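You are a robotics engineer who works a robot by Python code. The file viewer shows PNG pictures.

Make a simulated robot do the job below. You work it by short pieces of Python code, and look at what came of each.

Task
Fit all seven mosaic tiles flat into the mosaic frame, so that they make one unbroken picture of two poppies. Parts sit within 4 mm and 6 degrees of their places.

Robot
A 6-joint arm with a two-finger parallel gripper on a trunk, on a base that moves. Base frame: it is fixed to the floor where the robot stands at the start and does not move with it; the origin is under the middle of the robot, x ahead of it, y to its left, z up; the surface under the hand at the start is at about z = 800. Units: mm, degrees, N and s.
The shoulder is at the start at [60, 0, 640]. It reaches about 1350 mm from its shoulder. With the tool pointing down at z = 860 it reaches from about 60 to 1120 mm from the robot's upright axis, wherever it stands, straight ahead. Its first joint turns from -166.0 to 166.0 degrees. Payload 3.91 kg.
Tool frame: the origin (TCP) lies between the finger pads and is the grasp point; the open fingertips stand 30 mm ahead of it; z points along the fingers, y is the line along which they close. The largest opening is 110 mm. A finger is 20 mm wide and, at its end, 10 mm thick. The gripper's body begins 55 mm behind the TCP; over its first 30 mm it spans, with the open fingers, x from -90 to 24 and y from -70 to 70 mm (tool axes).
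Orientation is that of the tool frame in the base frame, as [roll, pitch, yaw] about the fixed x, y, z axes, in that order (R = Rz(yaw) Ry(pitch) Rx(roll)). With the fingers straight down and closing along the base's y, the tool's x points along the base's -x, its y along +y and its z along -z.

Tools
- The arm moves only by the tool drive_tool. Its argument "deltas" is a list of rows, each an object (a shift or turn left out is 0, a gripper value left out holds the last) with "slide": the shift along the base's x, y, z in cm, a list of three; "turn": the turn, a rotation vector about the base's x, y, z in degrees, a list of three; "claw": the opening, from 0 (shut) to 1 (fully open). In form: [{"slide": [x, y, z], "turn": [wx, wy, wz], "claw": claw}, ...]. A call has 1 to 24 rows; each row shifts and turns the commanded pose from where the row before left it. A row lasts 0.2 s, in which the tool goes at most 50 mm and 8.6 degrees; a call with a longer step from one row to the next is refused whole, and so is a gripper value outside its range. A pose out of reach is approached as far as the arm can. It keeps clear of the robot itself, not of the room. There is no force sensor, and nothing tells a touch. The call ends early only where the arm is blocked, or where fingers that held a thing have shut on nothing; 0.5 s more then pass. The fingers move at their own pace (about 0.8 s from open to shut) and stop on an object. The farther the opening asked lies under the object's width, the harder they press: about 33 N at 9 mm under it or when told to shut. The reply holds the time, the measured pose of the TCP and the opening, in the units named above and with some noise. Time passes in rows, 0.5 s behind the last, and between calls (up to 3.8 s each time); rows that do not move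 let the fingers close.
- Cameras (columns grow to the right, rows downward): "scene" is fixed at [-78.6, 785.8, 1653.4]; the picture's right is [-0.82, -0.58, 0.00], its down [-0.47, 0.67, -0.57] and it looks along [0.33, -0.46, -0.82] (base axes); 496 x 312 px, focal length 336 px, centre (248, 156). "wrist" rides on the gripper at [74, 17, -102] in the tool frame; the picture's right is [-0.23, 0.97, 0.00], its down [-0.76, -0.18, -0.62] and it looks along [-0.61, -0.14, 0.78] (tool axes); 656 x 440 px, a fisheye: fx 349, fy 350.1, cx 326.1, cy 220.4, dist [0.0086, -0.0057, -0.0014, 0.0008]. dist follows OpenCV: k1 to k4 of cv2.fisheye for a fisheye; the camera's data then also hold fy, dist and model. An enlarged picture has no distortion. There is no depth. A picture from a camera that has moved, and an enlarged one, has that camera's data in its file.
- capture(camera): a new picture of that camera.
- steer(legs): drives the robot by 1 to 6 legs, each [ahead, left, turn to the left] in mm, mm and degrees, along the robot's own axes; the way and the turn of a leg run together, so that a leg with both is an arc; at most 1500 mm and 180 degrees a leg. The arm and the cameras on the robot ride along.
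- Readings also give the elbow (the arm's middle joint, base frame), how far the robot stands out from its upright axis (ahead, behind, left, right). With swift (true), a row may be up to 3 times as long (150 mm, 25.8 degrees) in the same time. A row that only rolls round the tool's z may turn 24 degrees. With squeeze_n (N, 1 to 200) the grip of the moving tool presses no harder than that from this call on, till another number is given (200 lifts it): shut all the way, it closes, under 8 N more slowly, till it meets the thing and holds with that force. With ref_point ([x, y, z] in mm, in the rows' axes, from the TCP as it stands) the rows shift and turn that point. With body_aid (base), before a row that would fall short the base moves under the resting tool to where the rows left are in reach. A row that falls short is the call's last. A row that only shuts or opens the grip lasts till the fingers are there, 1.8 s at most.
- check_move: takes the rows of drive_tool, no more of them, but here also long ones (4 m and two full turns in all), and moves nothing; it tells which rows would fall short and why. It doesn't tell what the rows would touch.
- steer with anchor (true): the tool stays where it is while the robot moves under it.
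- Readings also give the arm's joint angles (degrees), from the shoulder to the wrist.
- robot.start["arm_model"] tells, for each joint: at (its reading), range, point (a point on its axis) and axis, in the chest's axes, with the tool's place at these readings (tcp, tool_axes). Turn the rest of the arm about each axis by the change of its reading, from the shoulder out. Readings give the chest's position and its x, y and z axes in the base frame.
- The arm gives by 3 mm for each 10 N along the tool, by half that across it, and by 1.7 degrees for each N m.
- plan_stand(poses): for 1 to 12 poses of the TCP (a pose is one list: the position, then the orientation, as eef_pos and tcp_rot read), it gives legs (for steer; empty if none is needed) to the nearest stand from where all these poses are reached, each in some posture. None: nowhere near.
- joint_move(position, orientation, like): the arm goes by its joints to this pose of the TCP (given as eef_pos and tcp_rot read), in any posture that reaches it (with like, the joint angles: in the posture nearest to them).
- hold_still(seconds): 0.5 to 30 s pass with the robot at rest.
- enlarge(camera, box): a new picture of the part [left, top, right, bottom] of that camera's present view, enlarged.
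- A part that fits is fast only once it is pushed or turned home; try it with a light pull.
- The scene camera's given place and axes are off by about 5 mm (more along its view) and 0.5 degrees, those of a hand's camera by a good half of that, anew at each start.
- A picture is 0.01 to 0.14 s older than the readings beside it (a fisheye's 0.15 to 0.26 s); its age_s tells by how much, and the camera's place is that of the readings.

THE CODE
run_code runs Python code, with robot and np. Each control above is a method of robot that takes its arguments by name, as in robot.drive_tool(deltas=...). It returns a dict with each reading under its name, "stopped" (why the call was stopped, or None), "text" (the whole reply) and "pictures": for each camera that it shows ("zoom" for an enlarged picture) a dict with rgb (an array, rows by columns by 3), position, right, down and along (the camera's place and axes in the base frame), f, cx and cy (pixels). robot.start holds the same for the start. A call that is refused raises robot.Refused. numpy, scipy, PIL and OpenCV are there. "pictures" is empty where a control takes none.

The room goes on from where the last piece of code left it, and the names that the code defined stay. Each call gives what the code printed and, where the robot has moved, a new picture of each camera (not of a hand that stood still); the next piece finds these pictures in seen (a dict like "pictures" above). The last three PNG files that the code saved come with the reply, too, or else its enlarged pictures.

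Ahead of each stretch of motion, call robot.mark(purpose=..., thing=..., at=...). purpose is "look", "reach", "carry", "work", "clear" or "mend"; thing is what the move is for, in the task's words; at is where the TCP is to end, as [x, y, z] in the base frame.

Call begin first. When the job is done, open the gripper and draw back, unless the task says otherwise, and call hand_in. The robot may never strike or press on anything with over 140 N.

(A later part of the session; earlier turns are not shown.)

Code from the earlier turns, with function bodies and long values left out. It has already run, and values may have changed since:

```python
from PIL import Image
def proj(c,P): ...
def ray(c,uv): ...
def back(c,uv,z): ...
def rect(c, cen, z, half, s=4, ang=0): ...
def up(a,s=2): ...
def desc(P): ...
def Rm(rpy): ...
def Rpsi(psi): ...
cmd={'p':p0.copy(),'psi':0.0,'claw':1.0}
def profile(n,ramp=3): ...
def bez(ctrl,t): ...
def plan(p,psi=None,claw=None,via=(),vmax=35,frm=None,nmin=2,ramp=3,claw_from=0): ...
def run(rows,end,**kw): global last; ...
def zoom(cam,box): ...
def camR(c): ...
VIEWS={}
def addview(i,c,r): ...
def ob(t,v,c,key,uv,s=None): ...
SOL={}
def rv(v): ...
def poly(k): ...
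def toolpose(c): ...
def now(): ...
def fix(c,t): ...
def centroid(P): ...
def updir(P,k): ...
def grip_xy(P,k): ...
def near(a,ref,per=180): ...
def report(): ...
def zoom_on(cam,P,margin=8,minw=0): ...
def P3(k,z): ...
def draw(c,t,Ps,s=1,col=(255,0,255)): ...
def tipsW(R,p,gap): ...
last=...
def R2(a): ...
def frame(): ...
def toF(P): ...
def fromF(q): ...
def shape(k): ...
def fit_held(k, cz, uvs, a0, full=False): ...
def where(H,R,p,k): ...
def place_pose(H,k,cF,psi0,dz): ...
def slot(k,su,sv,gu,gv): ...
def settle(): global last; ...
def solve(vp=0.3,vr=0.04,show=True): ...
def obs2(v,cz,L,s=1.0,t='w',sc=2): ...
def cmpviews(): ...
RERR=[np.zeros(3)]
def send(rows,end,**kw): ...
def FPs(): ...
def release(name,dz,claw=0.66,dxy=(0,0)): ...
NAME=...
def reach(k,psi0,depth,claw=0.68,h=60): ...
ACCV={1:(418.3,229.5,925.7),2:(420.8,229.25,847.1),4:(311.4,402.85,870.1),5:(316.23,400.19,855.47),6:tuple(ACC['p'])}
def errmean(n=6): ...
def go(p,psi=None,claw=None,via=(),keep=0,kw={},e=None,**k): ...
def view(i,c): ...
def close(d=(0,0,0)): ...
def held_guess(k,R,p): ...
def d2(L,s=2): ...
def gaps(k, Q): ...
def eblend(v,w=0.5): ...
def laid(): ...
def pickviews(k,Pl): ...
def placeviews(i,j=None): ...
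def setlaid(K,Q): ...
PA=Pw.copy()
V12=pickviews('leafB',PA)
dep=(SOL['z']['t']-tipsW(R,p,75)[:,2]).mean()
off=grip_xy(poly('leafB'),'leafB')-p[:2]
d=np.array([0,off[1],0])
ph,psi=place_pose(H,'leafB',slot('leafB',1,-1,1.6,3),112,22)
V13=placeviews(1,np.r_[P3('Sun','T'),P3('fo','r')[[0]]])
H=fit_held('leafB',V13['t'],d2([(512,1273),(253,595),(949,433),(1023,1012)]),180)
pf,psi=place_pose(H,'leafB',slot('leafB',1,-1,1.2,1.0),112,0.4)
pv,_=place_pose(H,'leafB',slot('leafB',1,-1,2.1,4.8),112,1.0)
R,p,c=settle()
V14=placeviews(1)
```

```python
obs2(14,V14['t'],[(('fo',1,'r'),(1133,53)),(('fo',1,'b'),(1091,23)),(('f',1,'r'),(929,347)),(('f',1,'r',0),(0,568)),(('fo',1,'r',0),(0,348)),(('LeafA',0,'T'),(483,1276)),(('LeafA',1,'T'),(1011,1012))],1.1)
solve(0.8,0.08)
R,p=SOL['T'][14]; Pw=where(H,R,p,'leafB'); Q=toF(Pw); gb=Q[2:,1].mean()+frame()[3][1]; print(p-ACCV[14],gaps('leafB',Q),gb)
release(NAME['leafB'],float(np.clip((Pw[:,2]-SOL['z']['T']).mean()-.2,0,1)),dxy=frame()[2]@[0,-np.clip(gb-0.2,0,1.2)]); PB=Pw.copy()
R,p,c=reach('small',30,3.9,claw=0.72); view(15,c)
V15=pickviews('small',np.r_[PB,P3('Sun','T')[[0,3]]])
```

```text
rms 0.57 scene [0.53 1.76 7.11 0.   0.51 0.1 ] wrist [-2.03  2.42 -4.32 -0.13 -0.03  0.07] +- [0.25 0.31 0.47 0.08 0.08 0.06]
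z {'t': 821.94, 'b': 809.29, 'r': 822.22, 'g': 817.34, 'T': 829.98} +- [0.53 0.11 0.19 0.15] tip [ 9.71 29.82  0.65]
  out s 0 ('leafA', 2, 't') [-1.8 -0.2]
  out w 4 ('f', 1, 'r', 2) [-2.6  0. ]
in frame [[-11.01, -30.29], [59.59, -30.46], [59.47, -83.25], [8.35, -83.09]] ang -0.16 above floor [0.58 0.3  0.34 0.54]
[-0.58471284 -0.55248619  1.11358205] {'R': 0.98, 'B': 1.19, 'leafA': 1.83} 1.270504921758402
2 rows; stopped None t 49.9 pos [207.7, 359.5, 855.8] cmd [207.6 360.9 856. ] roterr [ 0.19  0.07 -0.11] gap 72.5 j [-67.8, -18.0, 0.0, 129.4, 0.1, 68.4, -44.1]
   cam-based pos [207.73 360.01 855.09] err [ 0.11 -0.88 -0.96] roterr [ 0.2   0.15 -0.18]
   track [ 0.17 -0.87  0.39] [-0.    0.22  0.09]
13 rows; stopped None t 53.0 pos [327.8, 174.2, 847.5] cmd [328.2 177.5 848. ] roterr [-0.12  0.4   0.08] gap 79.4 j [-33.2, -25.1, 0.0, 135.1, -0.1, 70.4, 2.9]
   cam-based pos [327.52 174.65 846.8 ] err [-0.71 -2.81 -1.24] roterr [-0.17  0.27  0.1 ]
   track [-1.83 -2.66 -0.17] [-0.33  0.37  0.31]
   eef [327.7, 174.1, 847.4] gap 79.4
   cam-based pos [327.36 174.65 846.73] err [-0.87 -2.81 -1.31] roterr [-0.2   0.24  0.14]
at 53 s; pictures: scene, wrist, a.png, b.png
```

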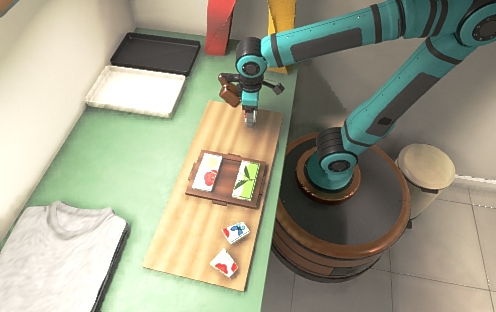

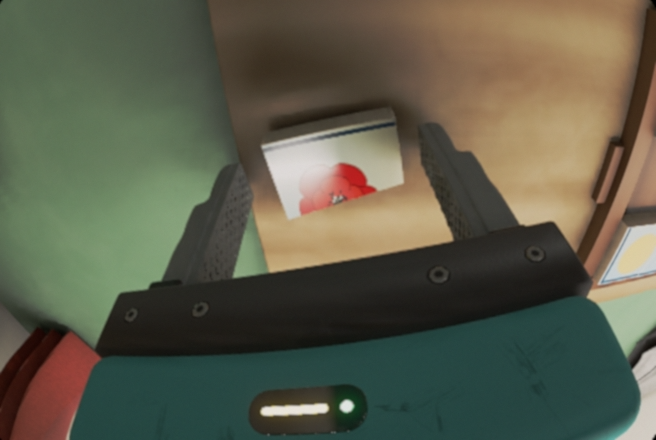

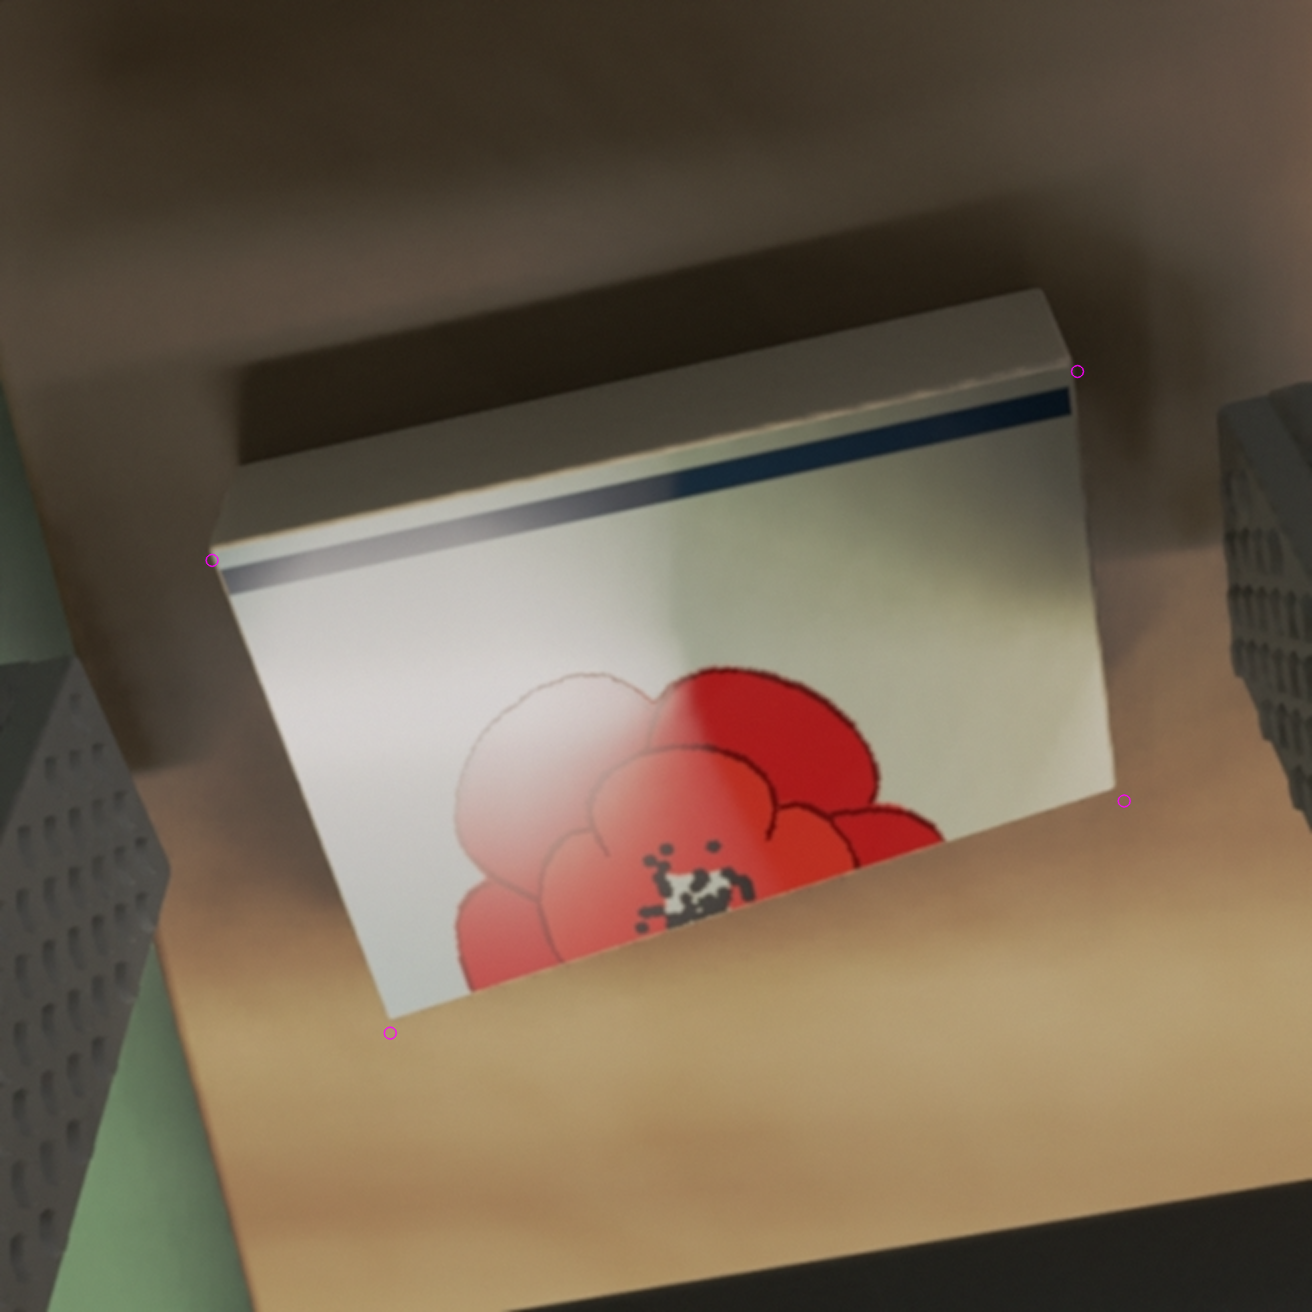

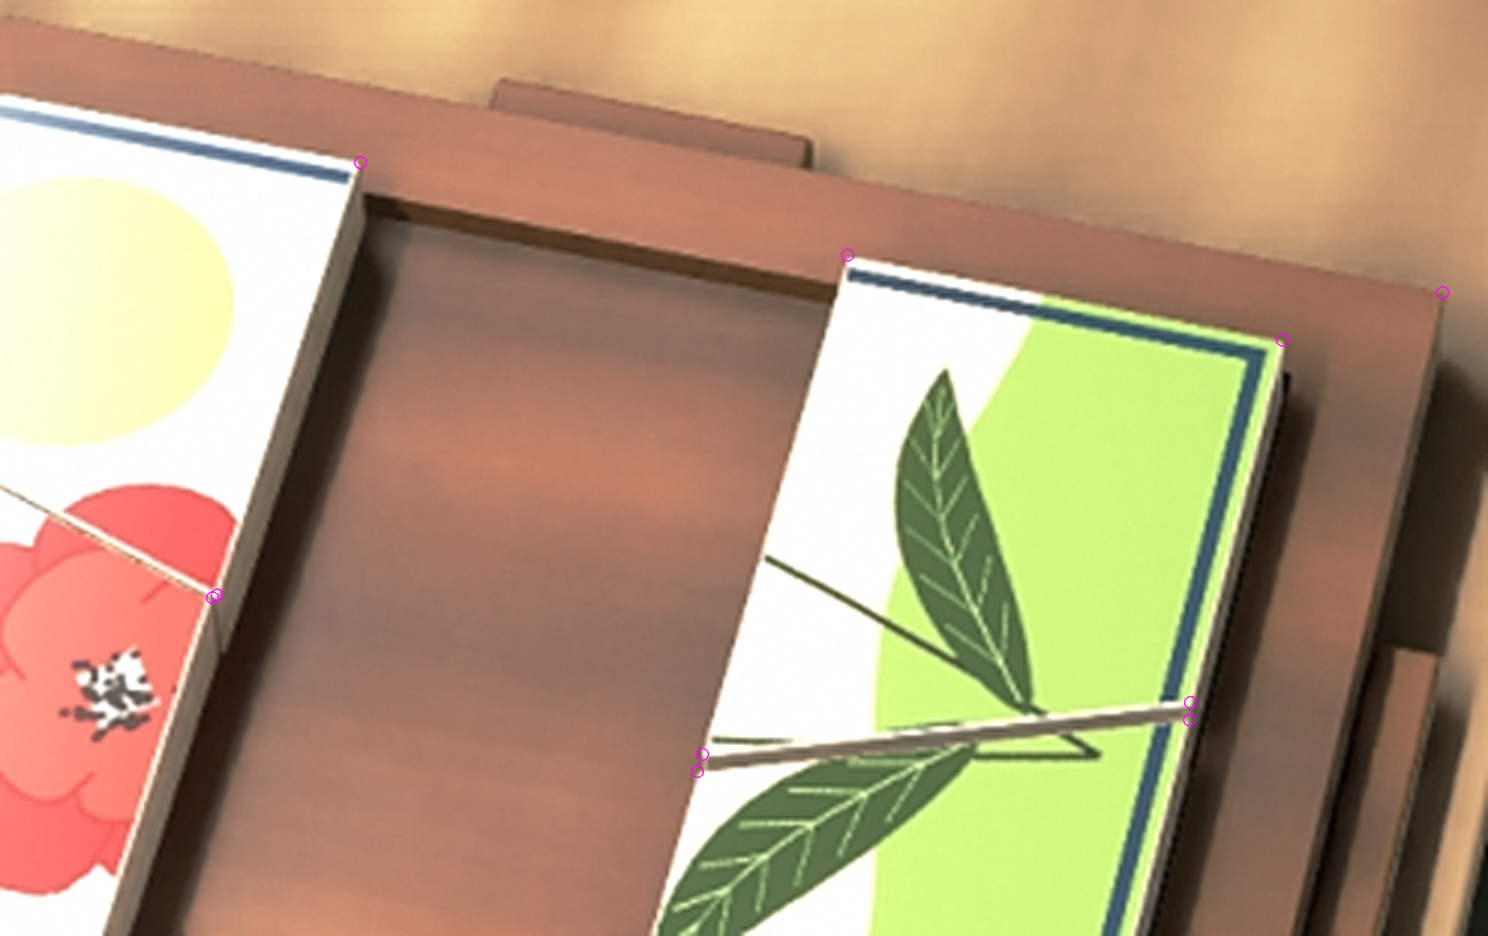

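```python
setlaid('LeafB',PB)
obs2(0,V15['G'],[(('LeafB',0,'T'),(704,757)),(('LeafB',1,'T'),(847,256)),(('LeafB',2,'T'),(1285,342)),(('LeafB',3,'T'),(1194,703)),(('Sun',3,'T'),(360,162)),(('f',1,'r'),(1292,373)),(('fo',1,'r'),(1442,295))],0.6,'s',3)
obs2(15,V15['t'],[(('small',0,'t'),(388,1020)),(('small',1,'t'),(209,546)),(('small',2,'t'),(1071,357)),(('small',3,'t'),(1117,787)),(('small',1,'b'),(239,466)),(('small',2,'b'),(1042,287))])
obs2(15,V15['t'],[(('tip',1,-1),(75,654)),(('tip',-1,-1),(171,870)),(('tip',1,1),(1217,407))],2)
solve(0.8,0.08)
R,p=SOL['T'][15]; dep=(SOL['z']['t']-tipsW(R,p,58)[:,2]); off=grip_xy(poly('small'),'small')-p[:2]; print('depth',dep,off,p-ACCV[15])
for K in ['Sun','Sky','LeafA','LeafB']: print(K,toF(poly(K)).round(2).tolist())
for k in ['small','fly','mid']: print(k,shape(k).round(2).tolist())
print(frame()[3])
```

```text
rms 0.56 scene [ 0.36  1.55  6.8  -0.01  0.52  0.1 ] wrist [-1.98  2.43 -4.32 -0.13 -0.04  0.07] +- [0.24 0.3  0.46 0.08 0.08 0.06]
z {'t': 821.78, 'b': 809.13, 'r': 822.08, 'g': 817.21, 'T': 829.87} +- [0.51 0.1  0.19 0.15] tip [ 9.7  29.82  0.65]
  out s 0 ('leafA', 2, 't') [-1.8 -0.2]
  out w 4 ('f', 1, 'r', 2) [-2.6  0. ]
depth [3.91116684 3.85392    4.0136663  3.95641945] [0.47685397 2.39792021] [-1.64376202 -2.35059587  0.69291047]
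Sun [[-2.72, 29.57], [14.17, 83.39], [59.37, 83.43], [59.54, 29.54]]
Sky [[-58.45, 29.58], [-58.73, 83.43], [13.8, 84.2], [-3.2, 30.0]]
LeafA [[-13.0, -30.19], [6.39, -83.44], [-60.18, -83.12], [-60.2, -30.09]]
LeafB [[-10.96, -30.45], [59.68, -30.36], [59.55, -83.58], [8.72, -83.46]]
small [[-22.92, 28.98], [18.71, 28.85], [18.75, -28.85], [-14.14, -28.98]]
fly [[25.09, 28.95], [13.29, -28.95], [-19.5, -28.93], [-19.49, 28.93]]
mid [[-26.0, -28.86], [-14.22, 28.86], [15.8, 28.99], [24.61, -28.99]]
[60.5723206  84.48106329]
at 53 s; pictures: none, as the robot has not moved
```

```python
d=np.r_[off,0.0]*0.9
H=held_guess('small',R,p+d)
close(d)
assert 55<last['finger_gap']<60
def mslot(k,su,gu,v): return np.array([slot(k,su,1,gu,0)[0],v])
pf,psi=place_pose(H,'small',mslot('small',1,0.7,-0.43),112,4.8)
ph,psi=place_pose(H,'small',mslot('small',1,3.0,-0.43),112,16.5)
robot.mark(purpose='carry',thing=NAME['small'],at=pf.tolist())
go(ph,psi,via=[cmd['p']+[0,0,70],ph+[0,0,45]],ramp=4,vmax=30); R,p,c=settle(); view(16,c); Pw=where(H,R,p,'small')
def midviews(a,b):
    T=tipsW(R,p,last['finger_gap'])
    V={'t':zoom_on('wrist',np.r_[Pw,Pw-[0,0,25],T],margin=22)}
    Image.fromarray(draw(V['t'],'w',[Pw]+laid()+FPs(),2)).save('a.png')
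    for n,i in (('l',a),('r',b)): V[n]=zoom_on('wrist',np.r_[P3('fo','r')[[i]],P3('f','r')[[i]]],minw=70)
    Image.fromarray(np.hstack([draw(V[n],'w',laid()+FPs(),1) for n in 'lr'])).save('b.png')
    V['G']=zoom_on('scene',Pw,minw=64); Image.fromarray(draw(V['G'],'s',[Pw],2)).save('c.png')
    return V
V16=midviews(0,1)
```

```text
2 rows; stopped None t 54.7 pos [329.4, 175.6, 847.2] cmd [328.7 179.6 848. ] roterr [0.   0.   0.18] gap 57.1 j [-33.5, -25.0, 0.0, 134.9, 0.0, 70.1, 3.1]
   cam-based pos [327.79 179.9  847.37] err [-0.86  0.29 -0.67] roterr [-0.03  0.1   0.19]
   track [-1.99  0.44  0.39] [-0.19  0.2   0.4 ]
14 rows; stopped None t 57.9 pos [265.6, 370.7, 872.0] cmd [264.3 371.7 872.2] roterr [ 0.11  0.26 -0.1 ] gap 57.0 j [-61.1, -14.8, 0.0, 125.2, 0.3, 69.6, -51.0]
   cam-based pos [263.33 370.18 872.17] err [-1.   -1.48 -0.08] roterr [ 0.15  0.33 -0.05]
   track [-2.09 -1.56  0.98] [-0.01  0.52  0.17]
   eef [265.4, 370.5, 872.2] gap 57.0
   cam-based pos [263.21 369.92 872.29] err [-1.11 -1.74  0.04] roterr [ 0.17  0.31 -0.09]
in frame [[17.04, 26.8], [58.67, 26.61], [58.63, -31.1], [25.73, -31.17]] ang -0.09 above floor [16.64 16.22 16.5  16.83]
at 58 s; pictures: scene, wrist, a.png, b.png, c.png
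```

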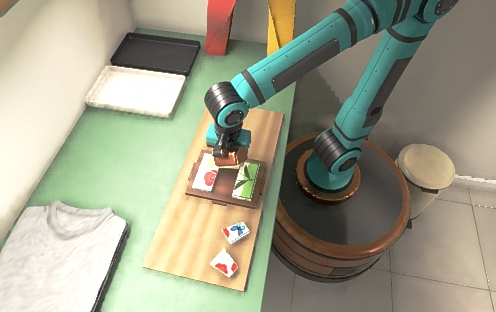

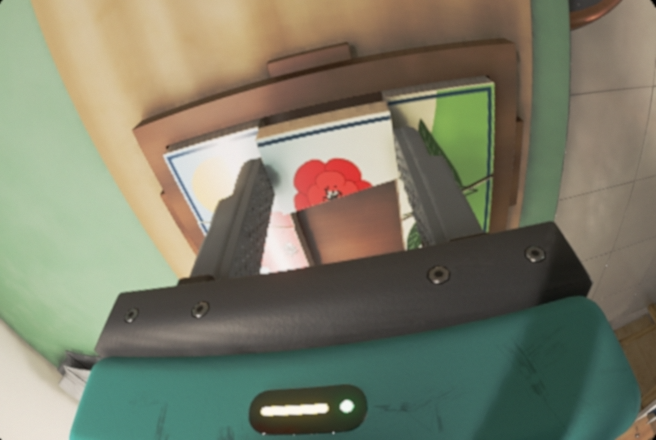

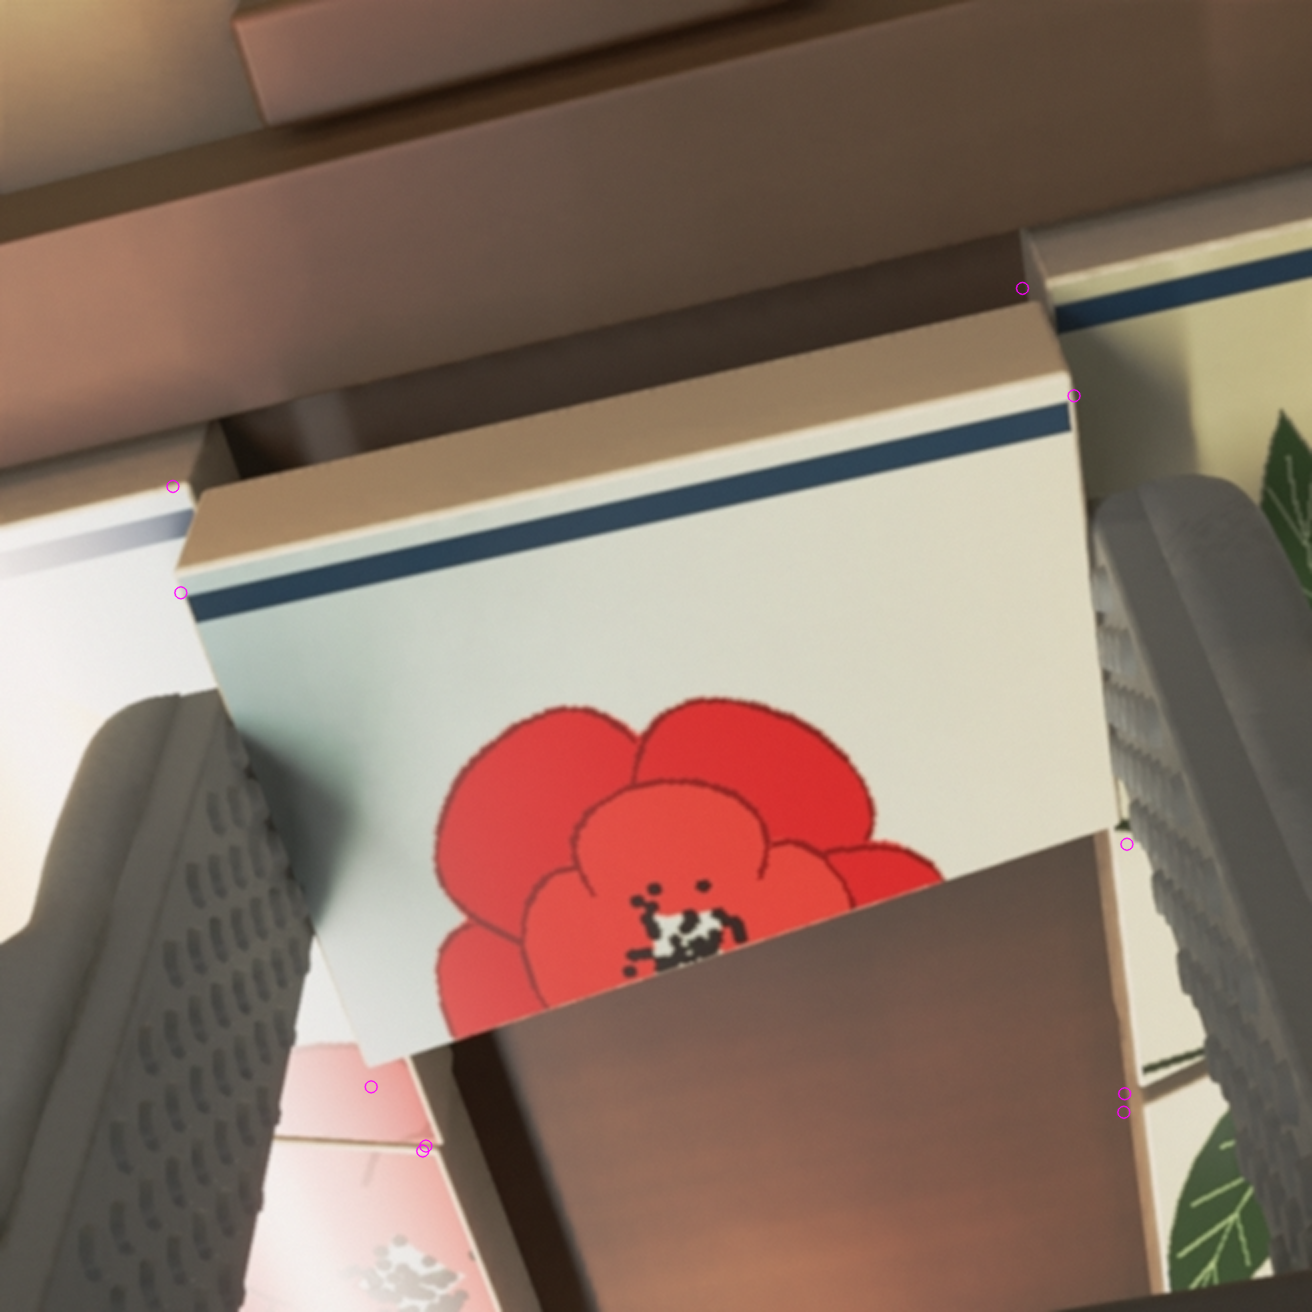

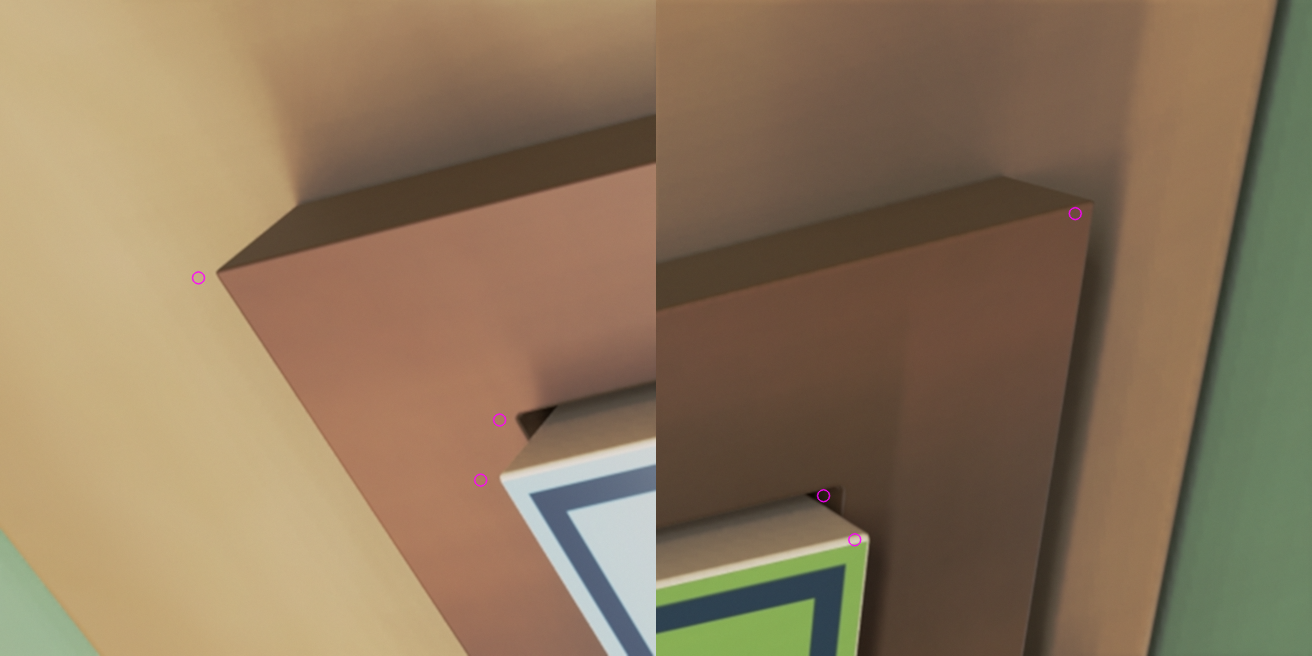

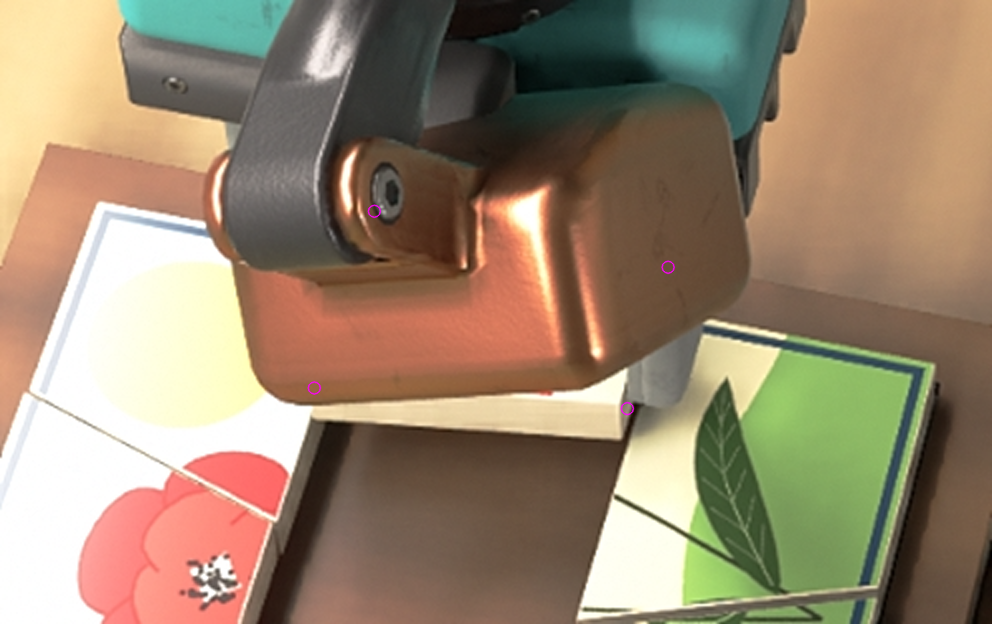

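```python
obs2(16,V16['t'],[(('Sun',3,'T'),(189,480)),(('LeafB',1,'T'),(1043,279)),(('Sun',0,'T'),(445,1145)),(('Sky',3,'T'),(439,1148)),(('LeafB',0,'T'),(1138,1089)),(('LeafA',0,'T'),(1141,1106)),(('Sky',3,'T',0),(503,1311)),(('LeafA',0,'T',3),(1162,1292)),(('f',0,'r',1),(0,470)),(('f',0,'r',1),(1311,165)),(('fo',0,'r',1),(0,245))],1.0)
obs2(16,V16['l'],[(('fo',0,'r'),(215,272)),(('fo',0,'b'),(298,206)),(('f',0,'r'),(515,415)),(('Sun',2,'T'),(498,476))],1.6,sc=1)
obs2(16,V16['r'],[(('fo',1,'r'),(1094-656,202)),(('fo',1,'b'),(1003-656,176)),(('f',1,'r'),(843-656,486)),(('LeafB',2,'T'),(871-656,533))],1.6,sc=1)
solve(0.8,0.08)
H=fit_held('small',V16['t'],d2([(367,1069),(174,569),(1070,371),(1120,825)]),180)
R,p=SOL['T'][16]; Pw=where(H,R,p,'small'); print(p-ACCV[16],errmean(),gaps('small',toF(Pw)),'tips over neighbours',tipsW(R,p,57)[:,2]-SOL['z']['T'])
for K in ['Sun','LeafB']: print(K,toF(poly(K)).round(2).tolist())
print(np.array(RERR[-8:]).round(2))
```

```text
rms 0.56 scene [0.16 1.97 6.88 0.01 0.54 0.09] wrist [-2.03  2.45 -4.31 -0.13 -0.03  0.08] +- [0.23 0.29 0.46 0.07 0.07 0.05]
z {'t': 821.77, 'b': 809.12, 'r': 822.09, 'g': 817.24, 'T': 829.9} +- [0.5  0.1  0.17 0.13] tip [ 9.7  29.82  0.65]
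  out s 0 ('leafA', 2, 't') [-1.8 -0.2]
  out w 4 ('f', 1, 'r', 2) [-2.6  0. ]
held small [ -1.    -0.08 -26.57 179.74  -0.02  -0.24] res [-0.9 -0.5  0.2  0.4 -0.3  0.5  1.  -0.6 -0.1 -0.6]
in frame [[18.27, 28.33], [59.89, 28.01], [59.67, -29.7], [26.78, -29.67]] ang -0.27 above floor [16.01 15.65 15.86 16.15]
[-1.08117948 -1.17898785  1.19767643] [-0.9863089  -0.39844465  1.13169902] {'R': 0.69, 'sun': 1.2, 'leafB': 0.67} tips over neighbours [12.74807955 12.50958713 12.83655641 12.59806399]
Sun [[-2.85, 29.51], [14.15, 83.37], [59.34, 83.4], [59.57, 29.59]]
LeafB [[-10.96, -30.27], [59.74, -30.39], [59.46, -83.41], [8.71, -83.43]]
[[-0.17  0.06  0.29]
 [-0.13  0.04  0.34]
 [-0.23  0.42  0.18]
 [-0.07  0.15  0.07]
 [-0.    0.22  0.09]
 [-0.33  0.37  0.31]
 [-0.19  0.2   0.4 ]
 [-0.01  0.52  0.17]]
at 58 s; pictures: none, as the robot has not moved
```

```python
def insert(du,dv,dz,dyaw=0):
    d=frame()[2]@[du,dv]
    rows=[{'slide':[d[0]/10,d[1]/10,-0.25],'turn':[0,0,dyaw]},{'slide':[0,0,-(dz-2.5)*0.6/10]},{'slide':[0,0,-(dz-2.5)*0.4/10]}]
    send(rows,{'p':cmd['p']+[d[0],d[1],-dz]}); return settle()
R,p,c=insert(-0.6,0.25,11.4,0.2); view(17,c); Pw=where(H,R,p,'small')
V17=midviews(0,1)
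```

```text
3 rows; stopped None t 59.4 pos [264.2, 371.7, 860.8] cmd [264.3 372.3 860.8] roterr [-0.45  0.03  0.5 ] gap 57.0 j [-61.4, -14.3, 0.0, 125.9, -0.2, 68.6, -51.0]
   cam-based pos [264.58 373.7  861.84] err [0.24 1.38 0.99] roterr [-0.3   0.13  0.27]
   track [-0.86  1.3   2.05] [-0.47  0.32  0.29]
   eef [264.7, 372.9, 860.4] gap 57.0
   cam-based pos [263.58 371.83 861.94] err [-0.75 -0.49  1.09] roterr [-0.27 -0.04  0.35]
in frame [[16.8, 27.98], [58.43, 28.03], [58.72, -29.68], [25.83, -29.94]] ang 0.24 above floor [5.44 5.46 5.51 5.49]
at 60 s; pictures: scene, wrist, a.png, b.png, c.png
```

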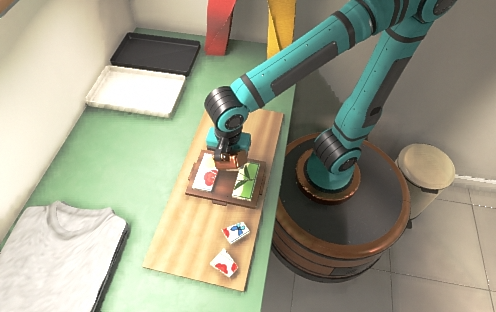

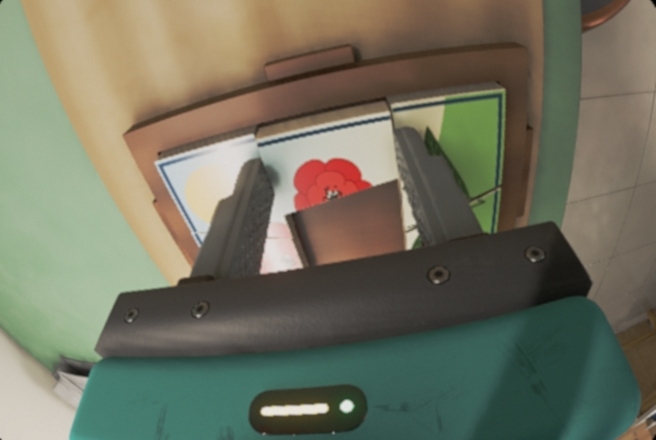

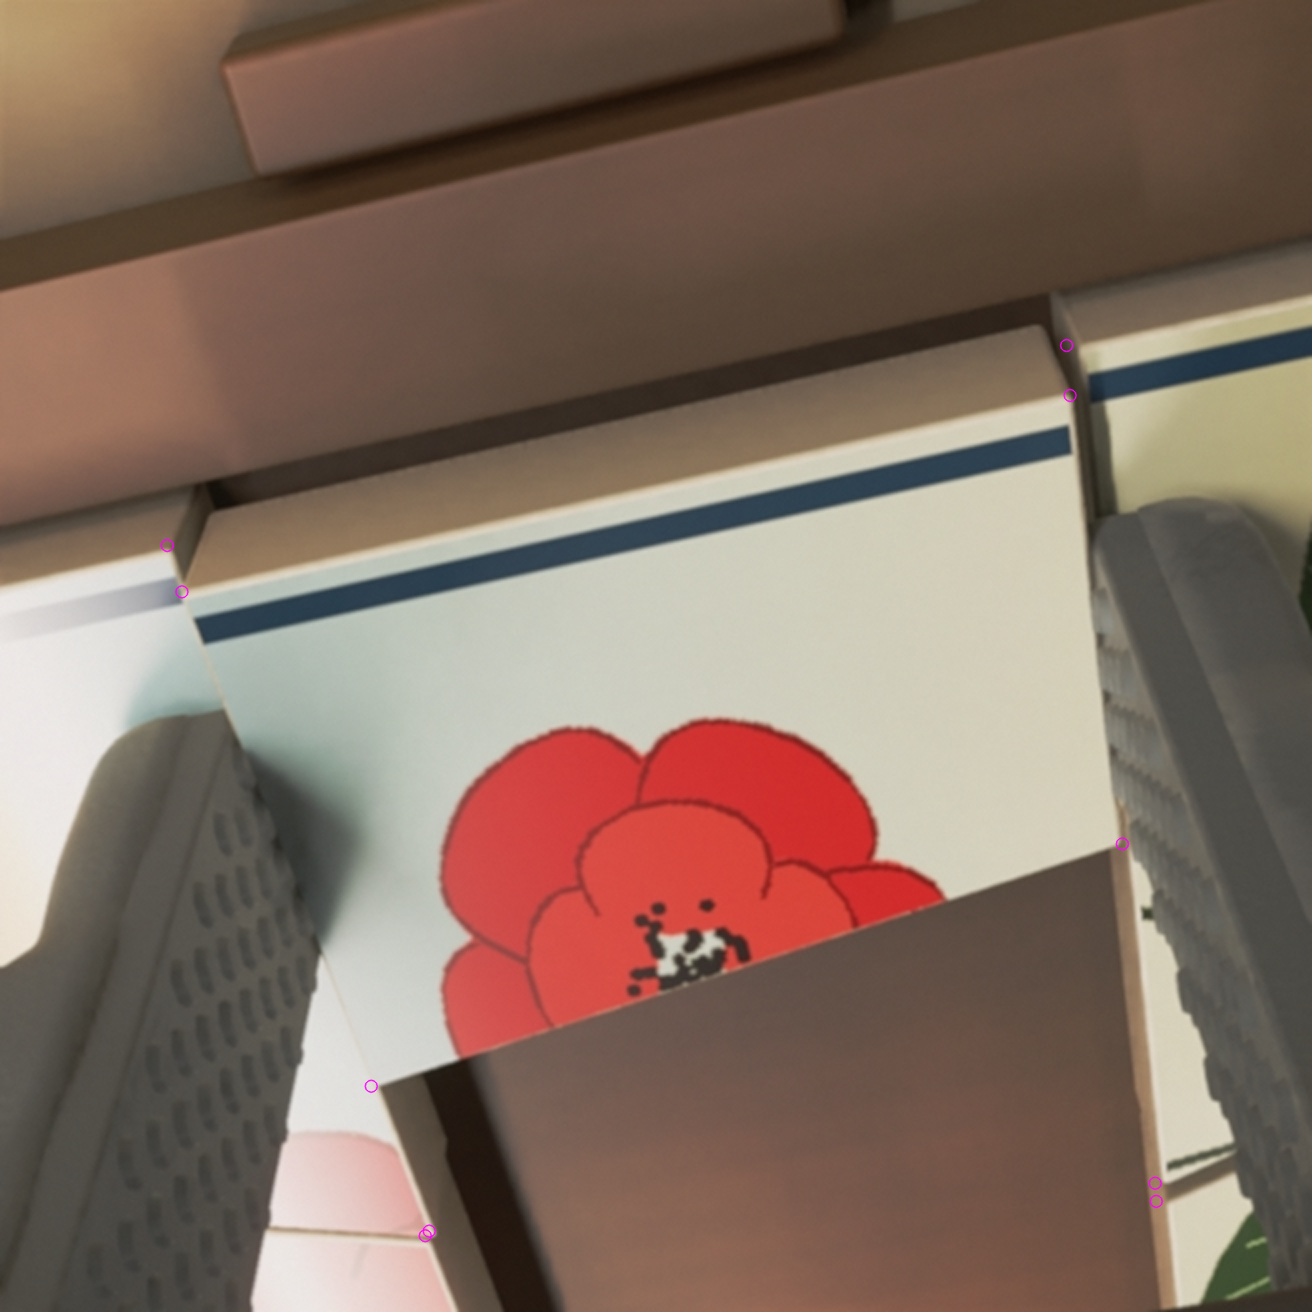

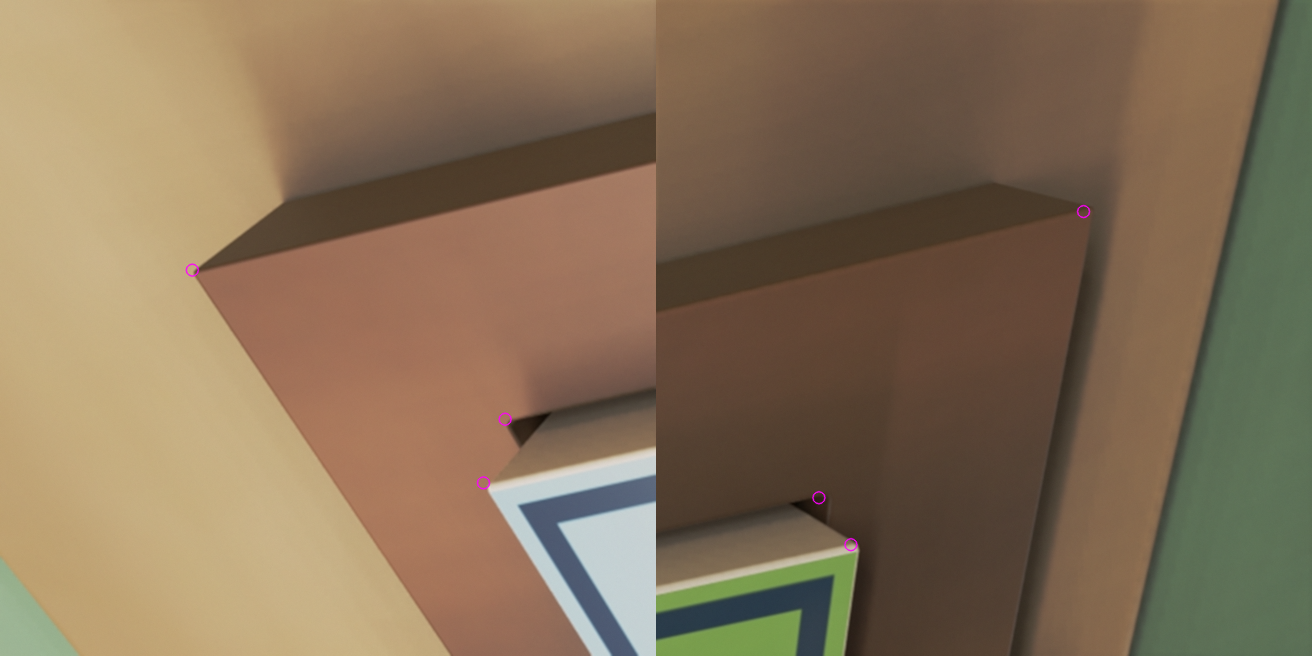

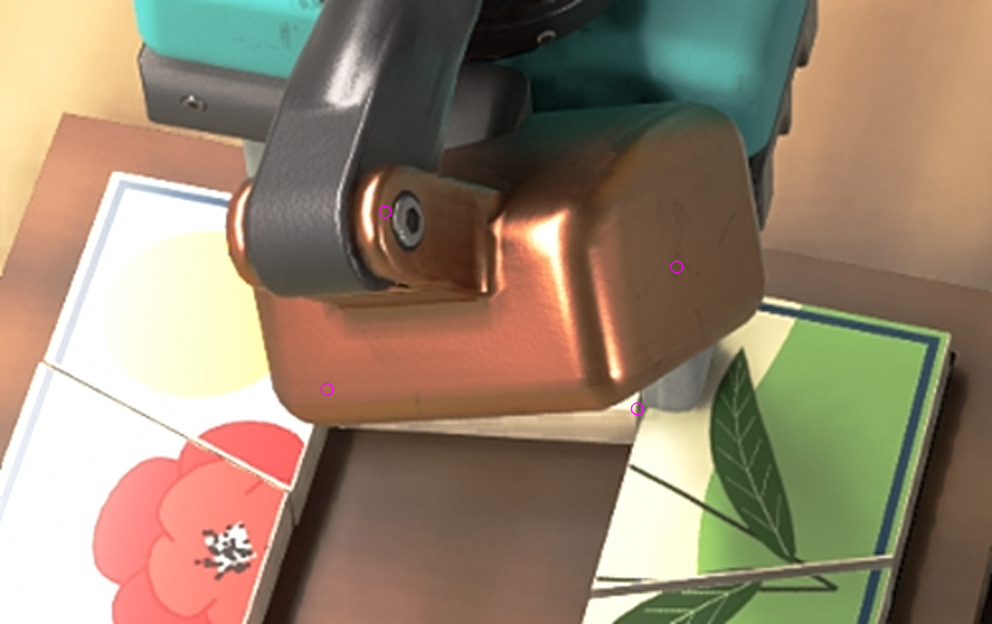

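```python
obs2(17,V17['t'],[(('Sun',3,'T'),(168,548)),(('LeafB',1,'T'),(1080,344)),(('Sun',0,'T'),(435,1236)),(('Sky',3,'T'),(431,1240)),(('LeafB',0,'T'),(1163,1185)),(('LeafA',0,'T'),(1165,1203)),(('f',0,'r',1),(0,526)),(('f',0,'r',1),(1311,236)),(('fo',0,'r',1),(0,292))],1.1)
obs2(17,V17['l'],[(('fo',0,'r'),(193,273)),(('fo',0,'b'),(284,201)),(('f',0,'r'),(505,423)),(('Sun',2,'T'),(484,487))],1.6,sc=1)
obs2(17,V17['r'],[(('fo',1,'r'),(1092-656,209)),(('fo',1,'b'),(994-656,182)),(('f',1,'r'),(831-656,494)),(('LeafB',2,'T'),(861-656,544))],1.6,sc=1)
solve(0.8,0.08)
R,p=SOL['T'][17]; Pw=where(H,R,p,'small'); print(p-ACCV[17],errmean(),gaps('small',toF(Pw)),'tips over neighbours',tipsW(R,p,57)[:,2]-SOL['z']['T'])
```

```text
rms 0.57 scene [0.3  1.89 6.86 0.01 0.53 0.08] wrist [-2.07  2.43 -4.28 -0.13 -0.01  0.09] +- [0.22 0.29 0.45 0.07 0.07 0.05]
z {'t': 821.8, 'b': 809.14, 'r': 822.14, 'g': 817.3, 'T': 829.96} +- [0.5  0.1  0.16 0.13] tip [ 9.69 29.82  0.64]
  out s 0 ('leafA', 2, 't') [-1.8 -0.2]
  out w 4 ('f', 0, 'g', 3) [-3.6  0. ]
  out w 4 ('f', 1, 'r', 2) [-2.4  0. ]
in frame [[16.73, 28.47], [58.36, 28.48], [58.6, -29.23], [25.71, -29.46]] ang 0.19 above floor [4.78 4.8  4.9  4.88]
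[-1.46062153 -0.32040988  1.57797247] [-1.1008284  -0.63836353  1.15082605] {'R': 1.99, 'sun': 1.07, 'leafB': 0.94} tips over neighbours [1.69598074 1.57541559 1.60495097 1.48438582]
at 60 s; pictures: none, as the robot has not moved
```

```python
release(NAME['small'],0.7,claw=0.62,dxy=frame()[2]@[1.0,0]); PS=Pw.copy(); PS[:,2]=SOL['z']['T']; Pw=PS
R,p,c=reach('fly',158,3.6,claw=0.72); view(18,c)
V18=pickviews('fly',np.r_[P3('f','r')[[0,1]],PS])
```

```text
2 rows; stopped None t 60.7 pos [264.2, 370.1, 859.2] cmd [264.3 372.3 860.8] roterr [-0.2 -0.3  0.3] gap 68.1 j [-61.3, -14.5, 0.0, 126.2, -0.3, 68.2, -51.0]
   cam-based pos [264.36 371.68 861.01] err [ 0.02 -0.64  0.16] roterr [-0.03 -0.24  0.33]
   track [-1.45  0.21  1.92] [-0.2  -0.05  0.35]
10 rows; stopped None t 63.2 pos [130.3, 526.4, 847.7] cmd [131.8 525.8 848.2] roterr [-0.17 -0.15  0.1 ] gap 79.0 j [-82.5, -3.4, 0.0, 117.4, -0.2, 66.0, -75.6]
   cam-based pos [130.58 525.64 848.43] err [-1.21 -0.2   0.23] roterr [-0.14 -0.25  0.03]
   track [-2.31 -0.84  1.38] [-0.33  0.02  0.27]
   eef [130.3, 526.4, 847.7] gap 79.0
   cam-based pos [130.65 525.59 848.37] err [-1.13 -0.25  0.16] roterr [-0.13 -0.22  0.  ]
at 64 s; pictures: scene, wrist, a.png, b.png
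```

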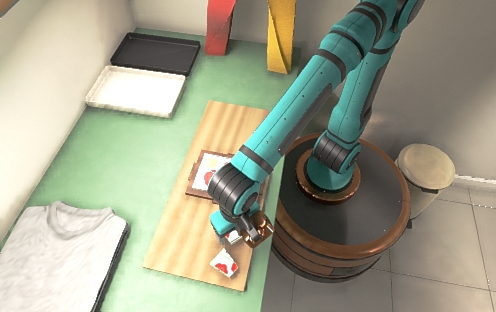

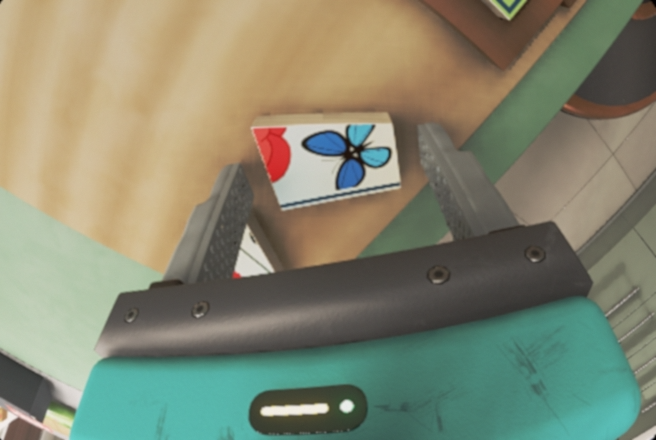

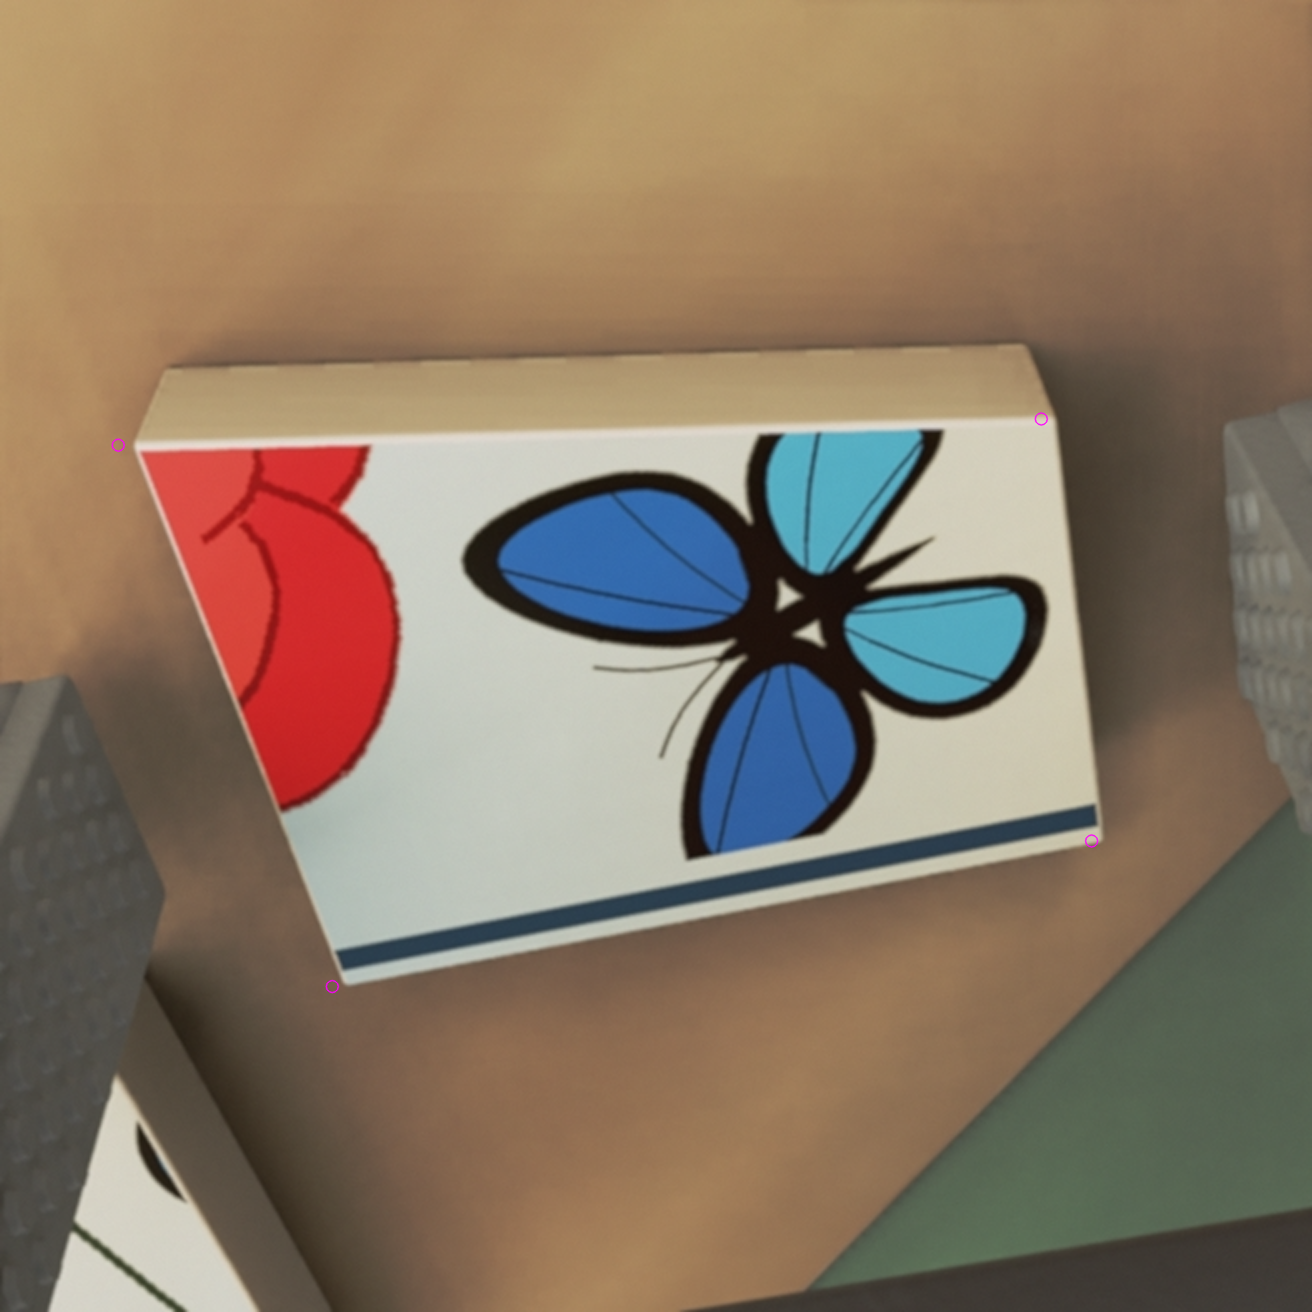

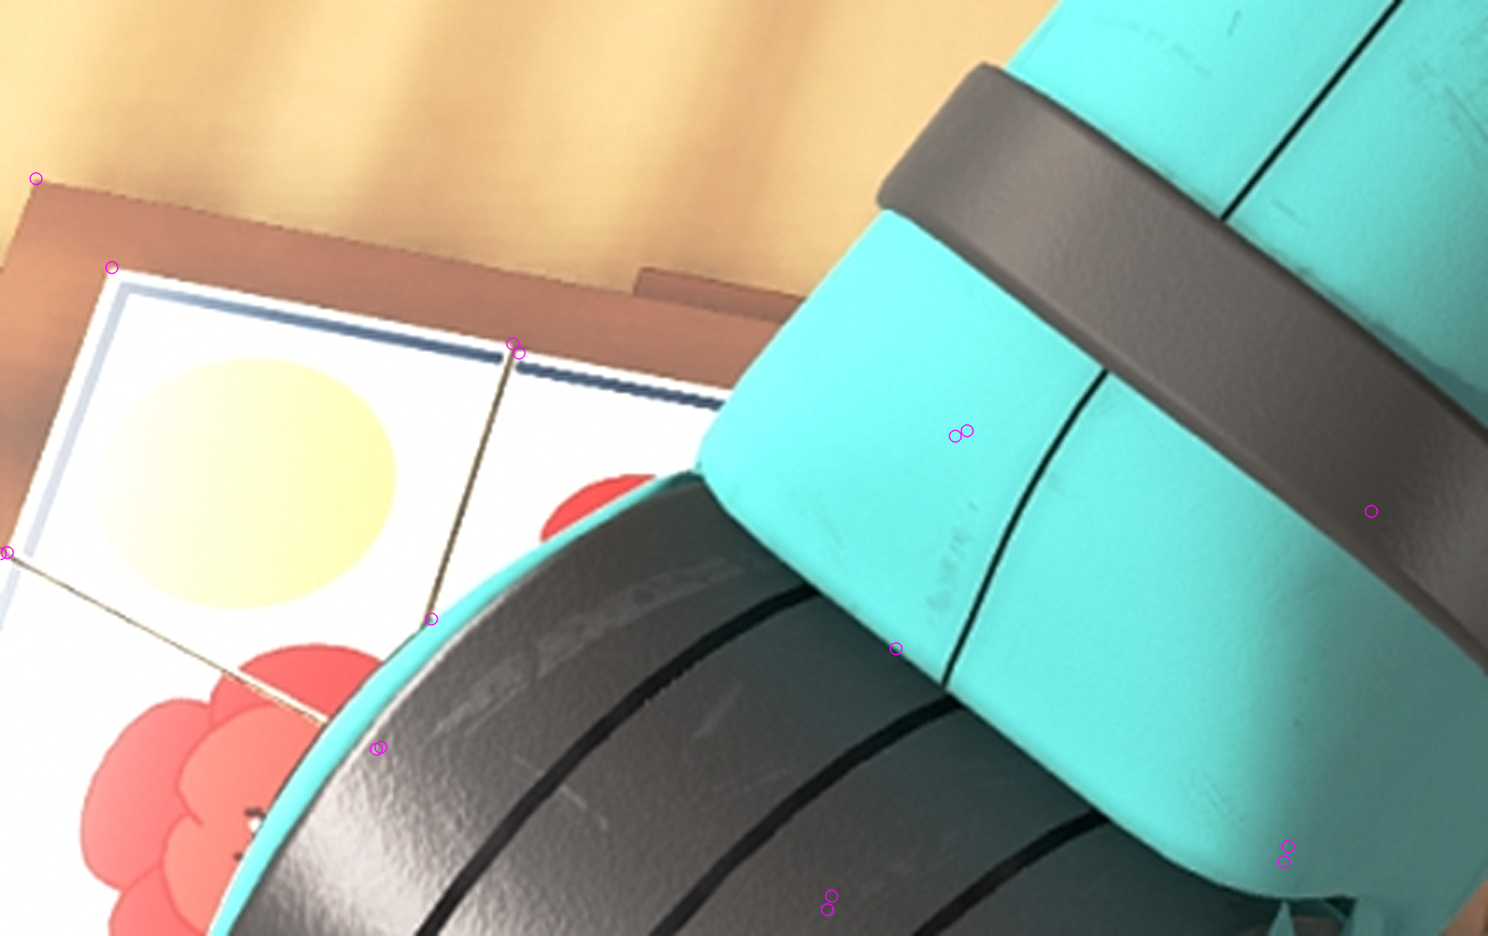

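```python
obs2(18,V18['t'],[(('fly',0,'t'),(134,442)),(('fly',1,'t'),(1055,413)),(('fly',2,'t'),(1103,840)),(('fly',3,'t'),(344,987)),(('fly',0,'b'),(166,368)),(('fly',1,'b'),(1026,343))])
solve(0.8,0.08)
R,p=SOL['T'][18]; dep=(SOL['z']['t']-tipsW(R,p,58)[:,2]); off=grip_xy(poly('fly'),'fly')-p[:2]; print('depth',dep,off,p-ACCV[18])
d=np.r_[off*0.9,dep.mean()-3.8]
if np.linalg.norm(d[:2])<1.2 and abs(d[2])<0.4: d=np.zeros(3)
H=held_guess('fly',R,p+d)
close(d)
assert 55<last['finger_gap']<60
pf,psi=place_pose(H,'fly',mslot('fly',-1,1.0,-0.2),112,4.6)
ph,psi=place_pose(H,'fly',mslot('fly',-1,2.5,-0.2),112,16.5)
robot.mark(purpose='carry',thing=NAME['fly'],at=pf.tolist())
go(ph,psi,via=[cmd['p']+[0,0,70],ph+[0,0,40]],ramp=4,vmax=28); R,p,c=settle(); view(19,c); Pw=where(H,R,p,'fly')
V19=midviews(3,2)
V19['s']=zoom_on('wrist',PS[[0,3]],margin=20)
Image.fromarray(draw(V19['t'],'w',[Pw]+laid()+FPs(),2)).save('a.png')
Image.fromarray(np.hstack([draw(V19[n],'w',laid()+FPs(),1) for n in 'lr'])).save('b.png')
Image.fromarray(draw(V19['s'],'w',[PS]+laid(),2)).save('c.png')
```

```text
rms 0.57 scene [0.72 1.85 7.03 0.01 0.51 0.07] wrist [-2.11  2.49 -4.26 -0.11 -0.    0.08] +- [0.22 0.29 0.44 0.07 0.07 0.05]
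z {'t': 821.8, 'b': 809.14, 'r': 822.14, 'g': 817.3, 'T': 829.96} +- [0.49 0.1  0.16 0.13] tip [ 9.69 29.82  0.63]
  out s 0 ('leafA', 2, 't') [-1.8 -0.2]
  out w 4 ('f', 0, 'g', 3) [-3.6  0. ]
  out w 4 ('f', 1, 'r', 2) [-2.4  0. ]
depth [3.15401054 3.20396433 3.24510429 3.29505808] [ 0.75910454 -0.5785521 ] [-1.91191505 -0.1824186   1.33836625]
2 rows; stopped None t 64.9 pos [132.2, 525.5, 847.1] cmd [132.5 525.3 847.6] roterr [-0.19  0.07 -0.  ] gap 57.1 j [-82.3, -3.4, 0.0, 117.4, -0.1, 66.1, -75.9]
   cam-based pos [131.87 525.63 849.3 ] err [-0.6   0.31  1.67] roterr [-0.17  0.02  0.09]
   track [-1.7  -0.32  2.82] [-0.35  0.29  0.32]
10 rows; stopped None t 67.4 pos [234.8, 444.1, 871.7] cmd [235.3 443.7 872.5] roterr [-0.19 -0.08  0.06] gap 57.1 j [-68.6, -9.4, 0.0, 120.6, -0.2, 68.8, -43.4]
   cam-based pos [233.41 443.78 871.56] err [-1.93  0.1  -0.91] roterr [-0.17 -0.08  0.13]
   track [-3.24 -0.9   0.3 ] [-0.4   0.15  0.41]
   eef [234.8, 444.0, 871.7] gap 57.1
   cam-based pos [233.46 443.69 871.58] err [-1.88  0.02 -0.89] roterr [-0.16 -0.08  0.17]
in frame [[-14.26, 27.05], [-25.69, -30.81], [-58.58, -30.88], [-58.86, 26.91]] ang 0.17 above floor [15.6  15.55 15.61 15.67]
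at 68 s; pictures: scene, wrist, a.png, b.png, c.png
```

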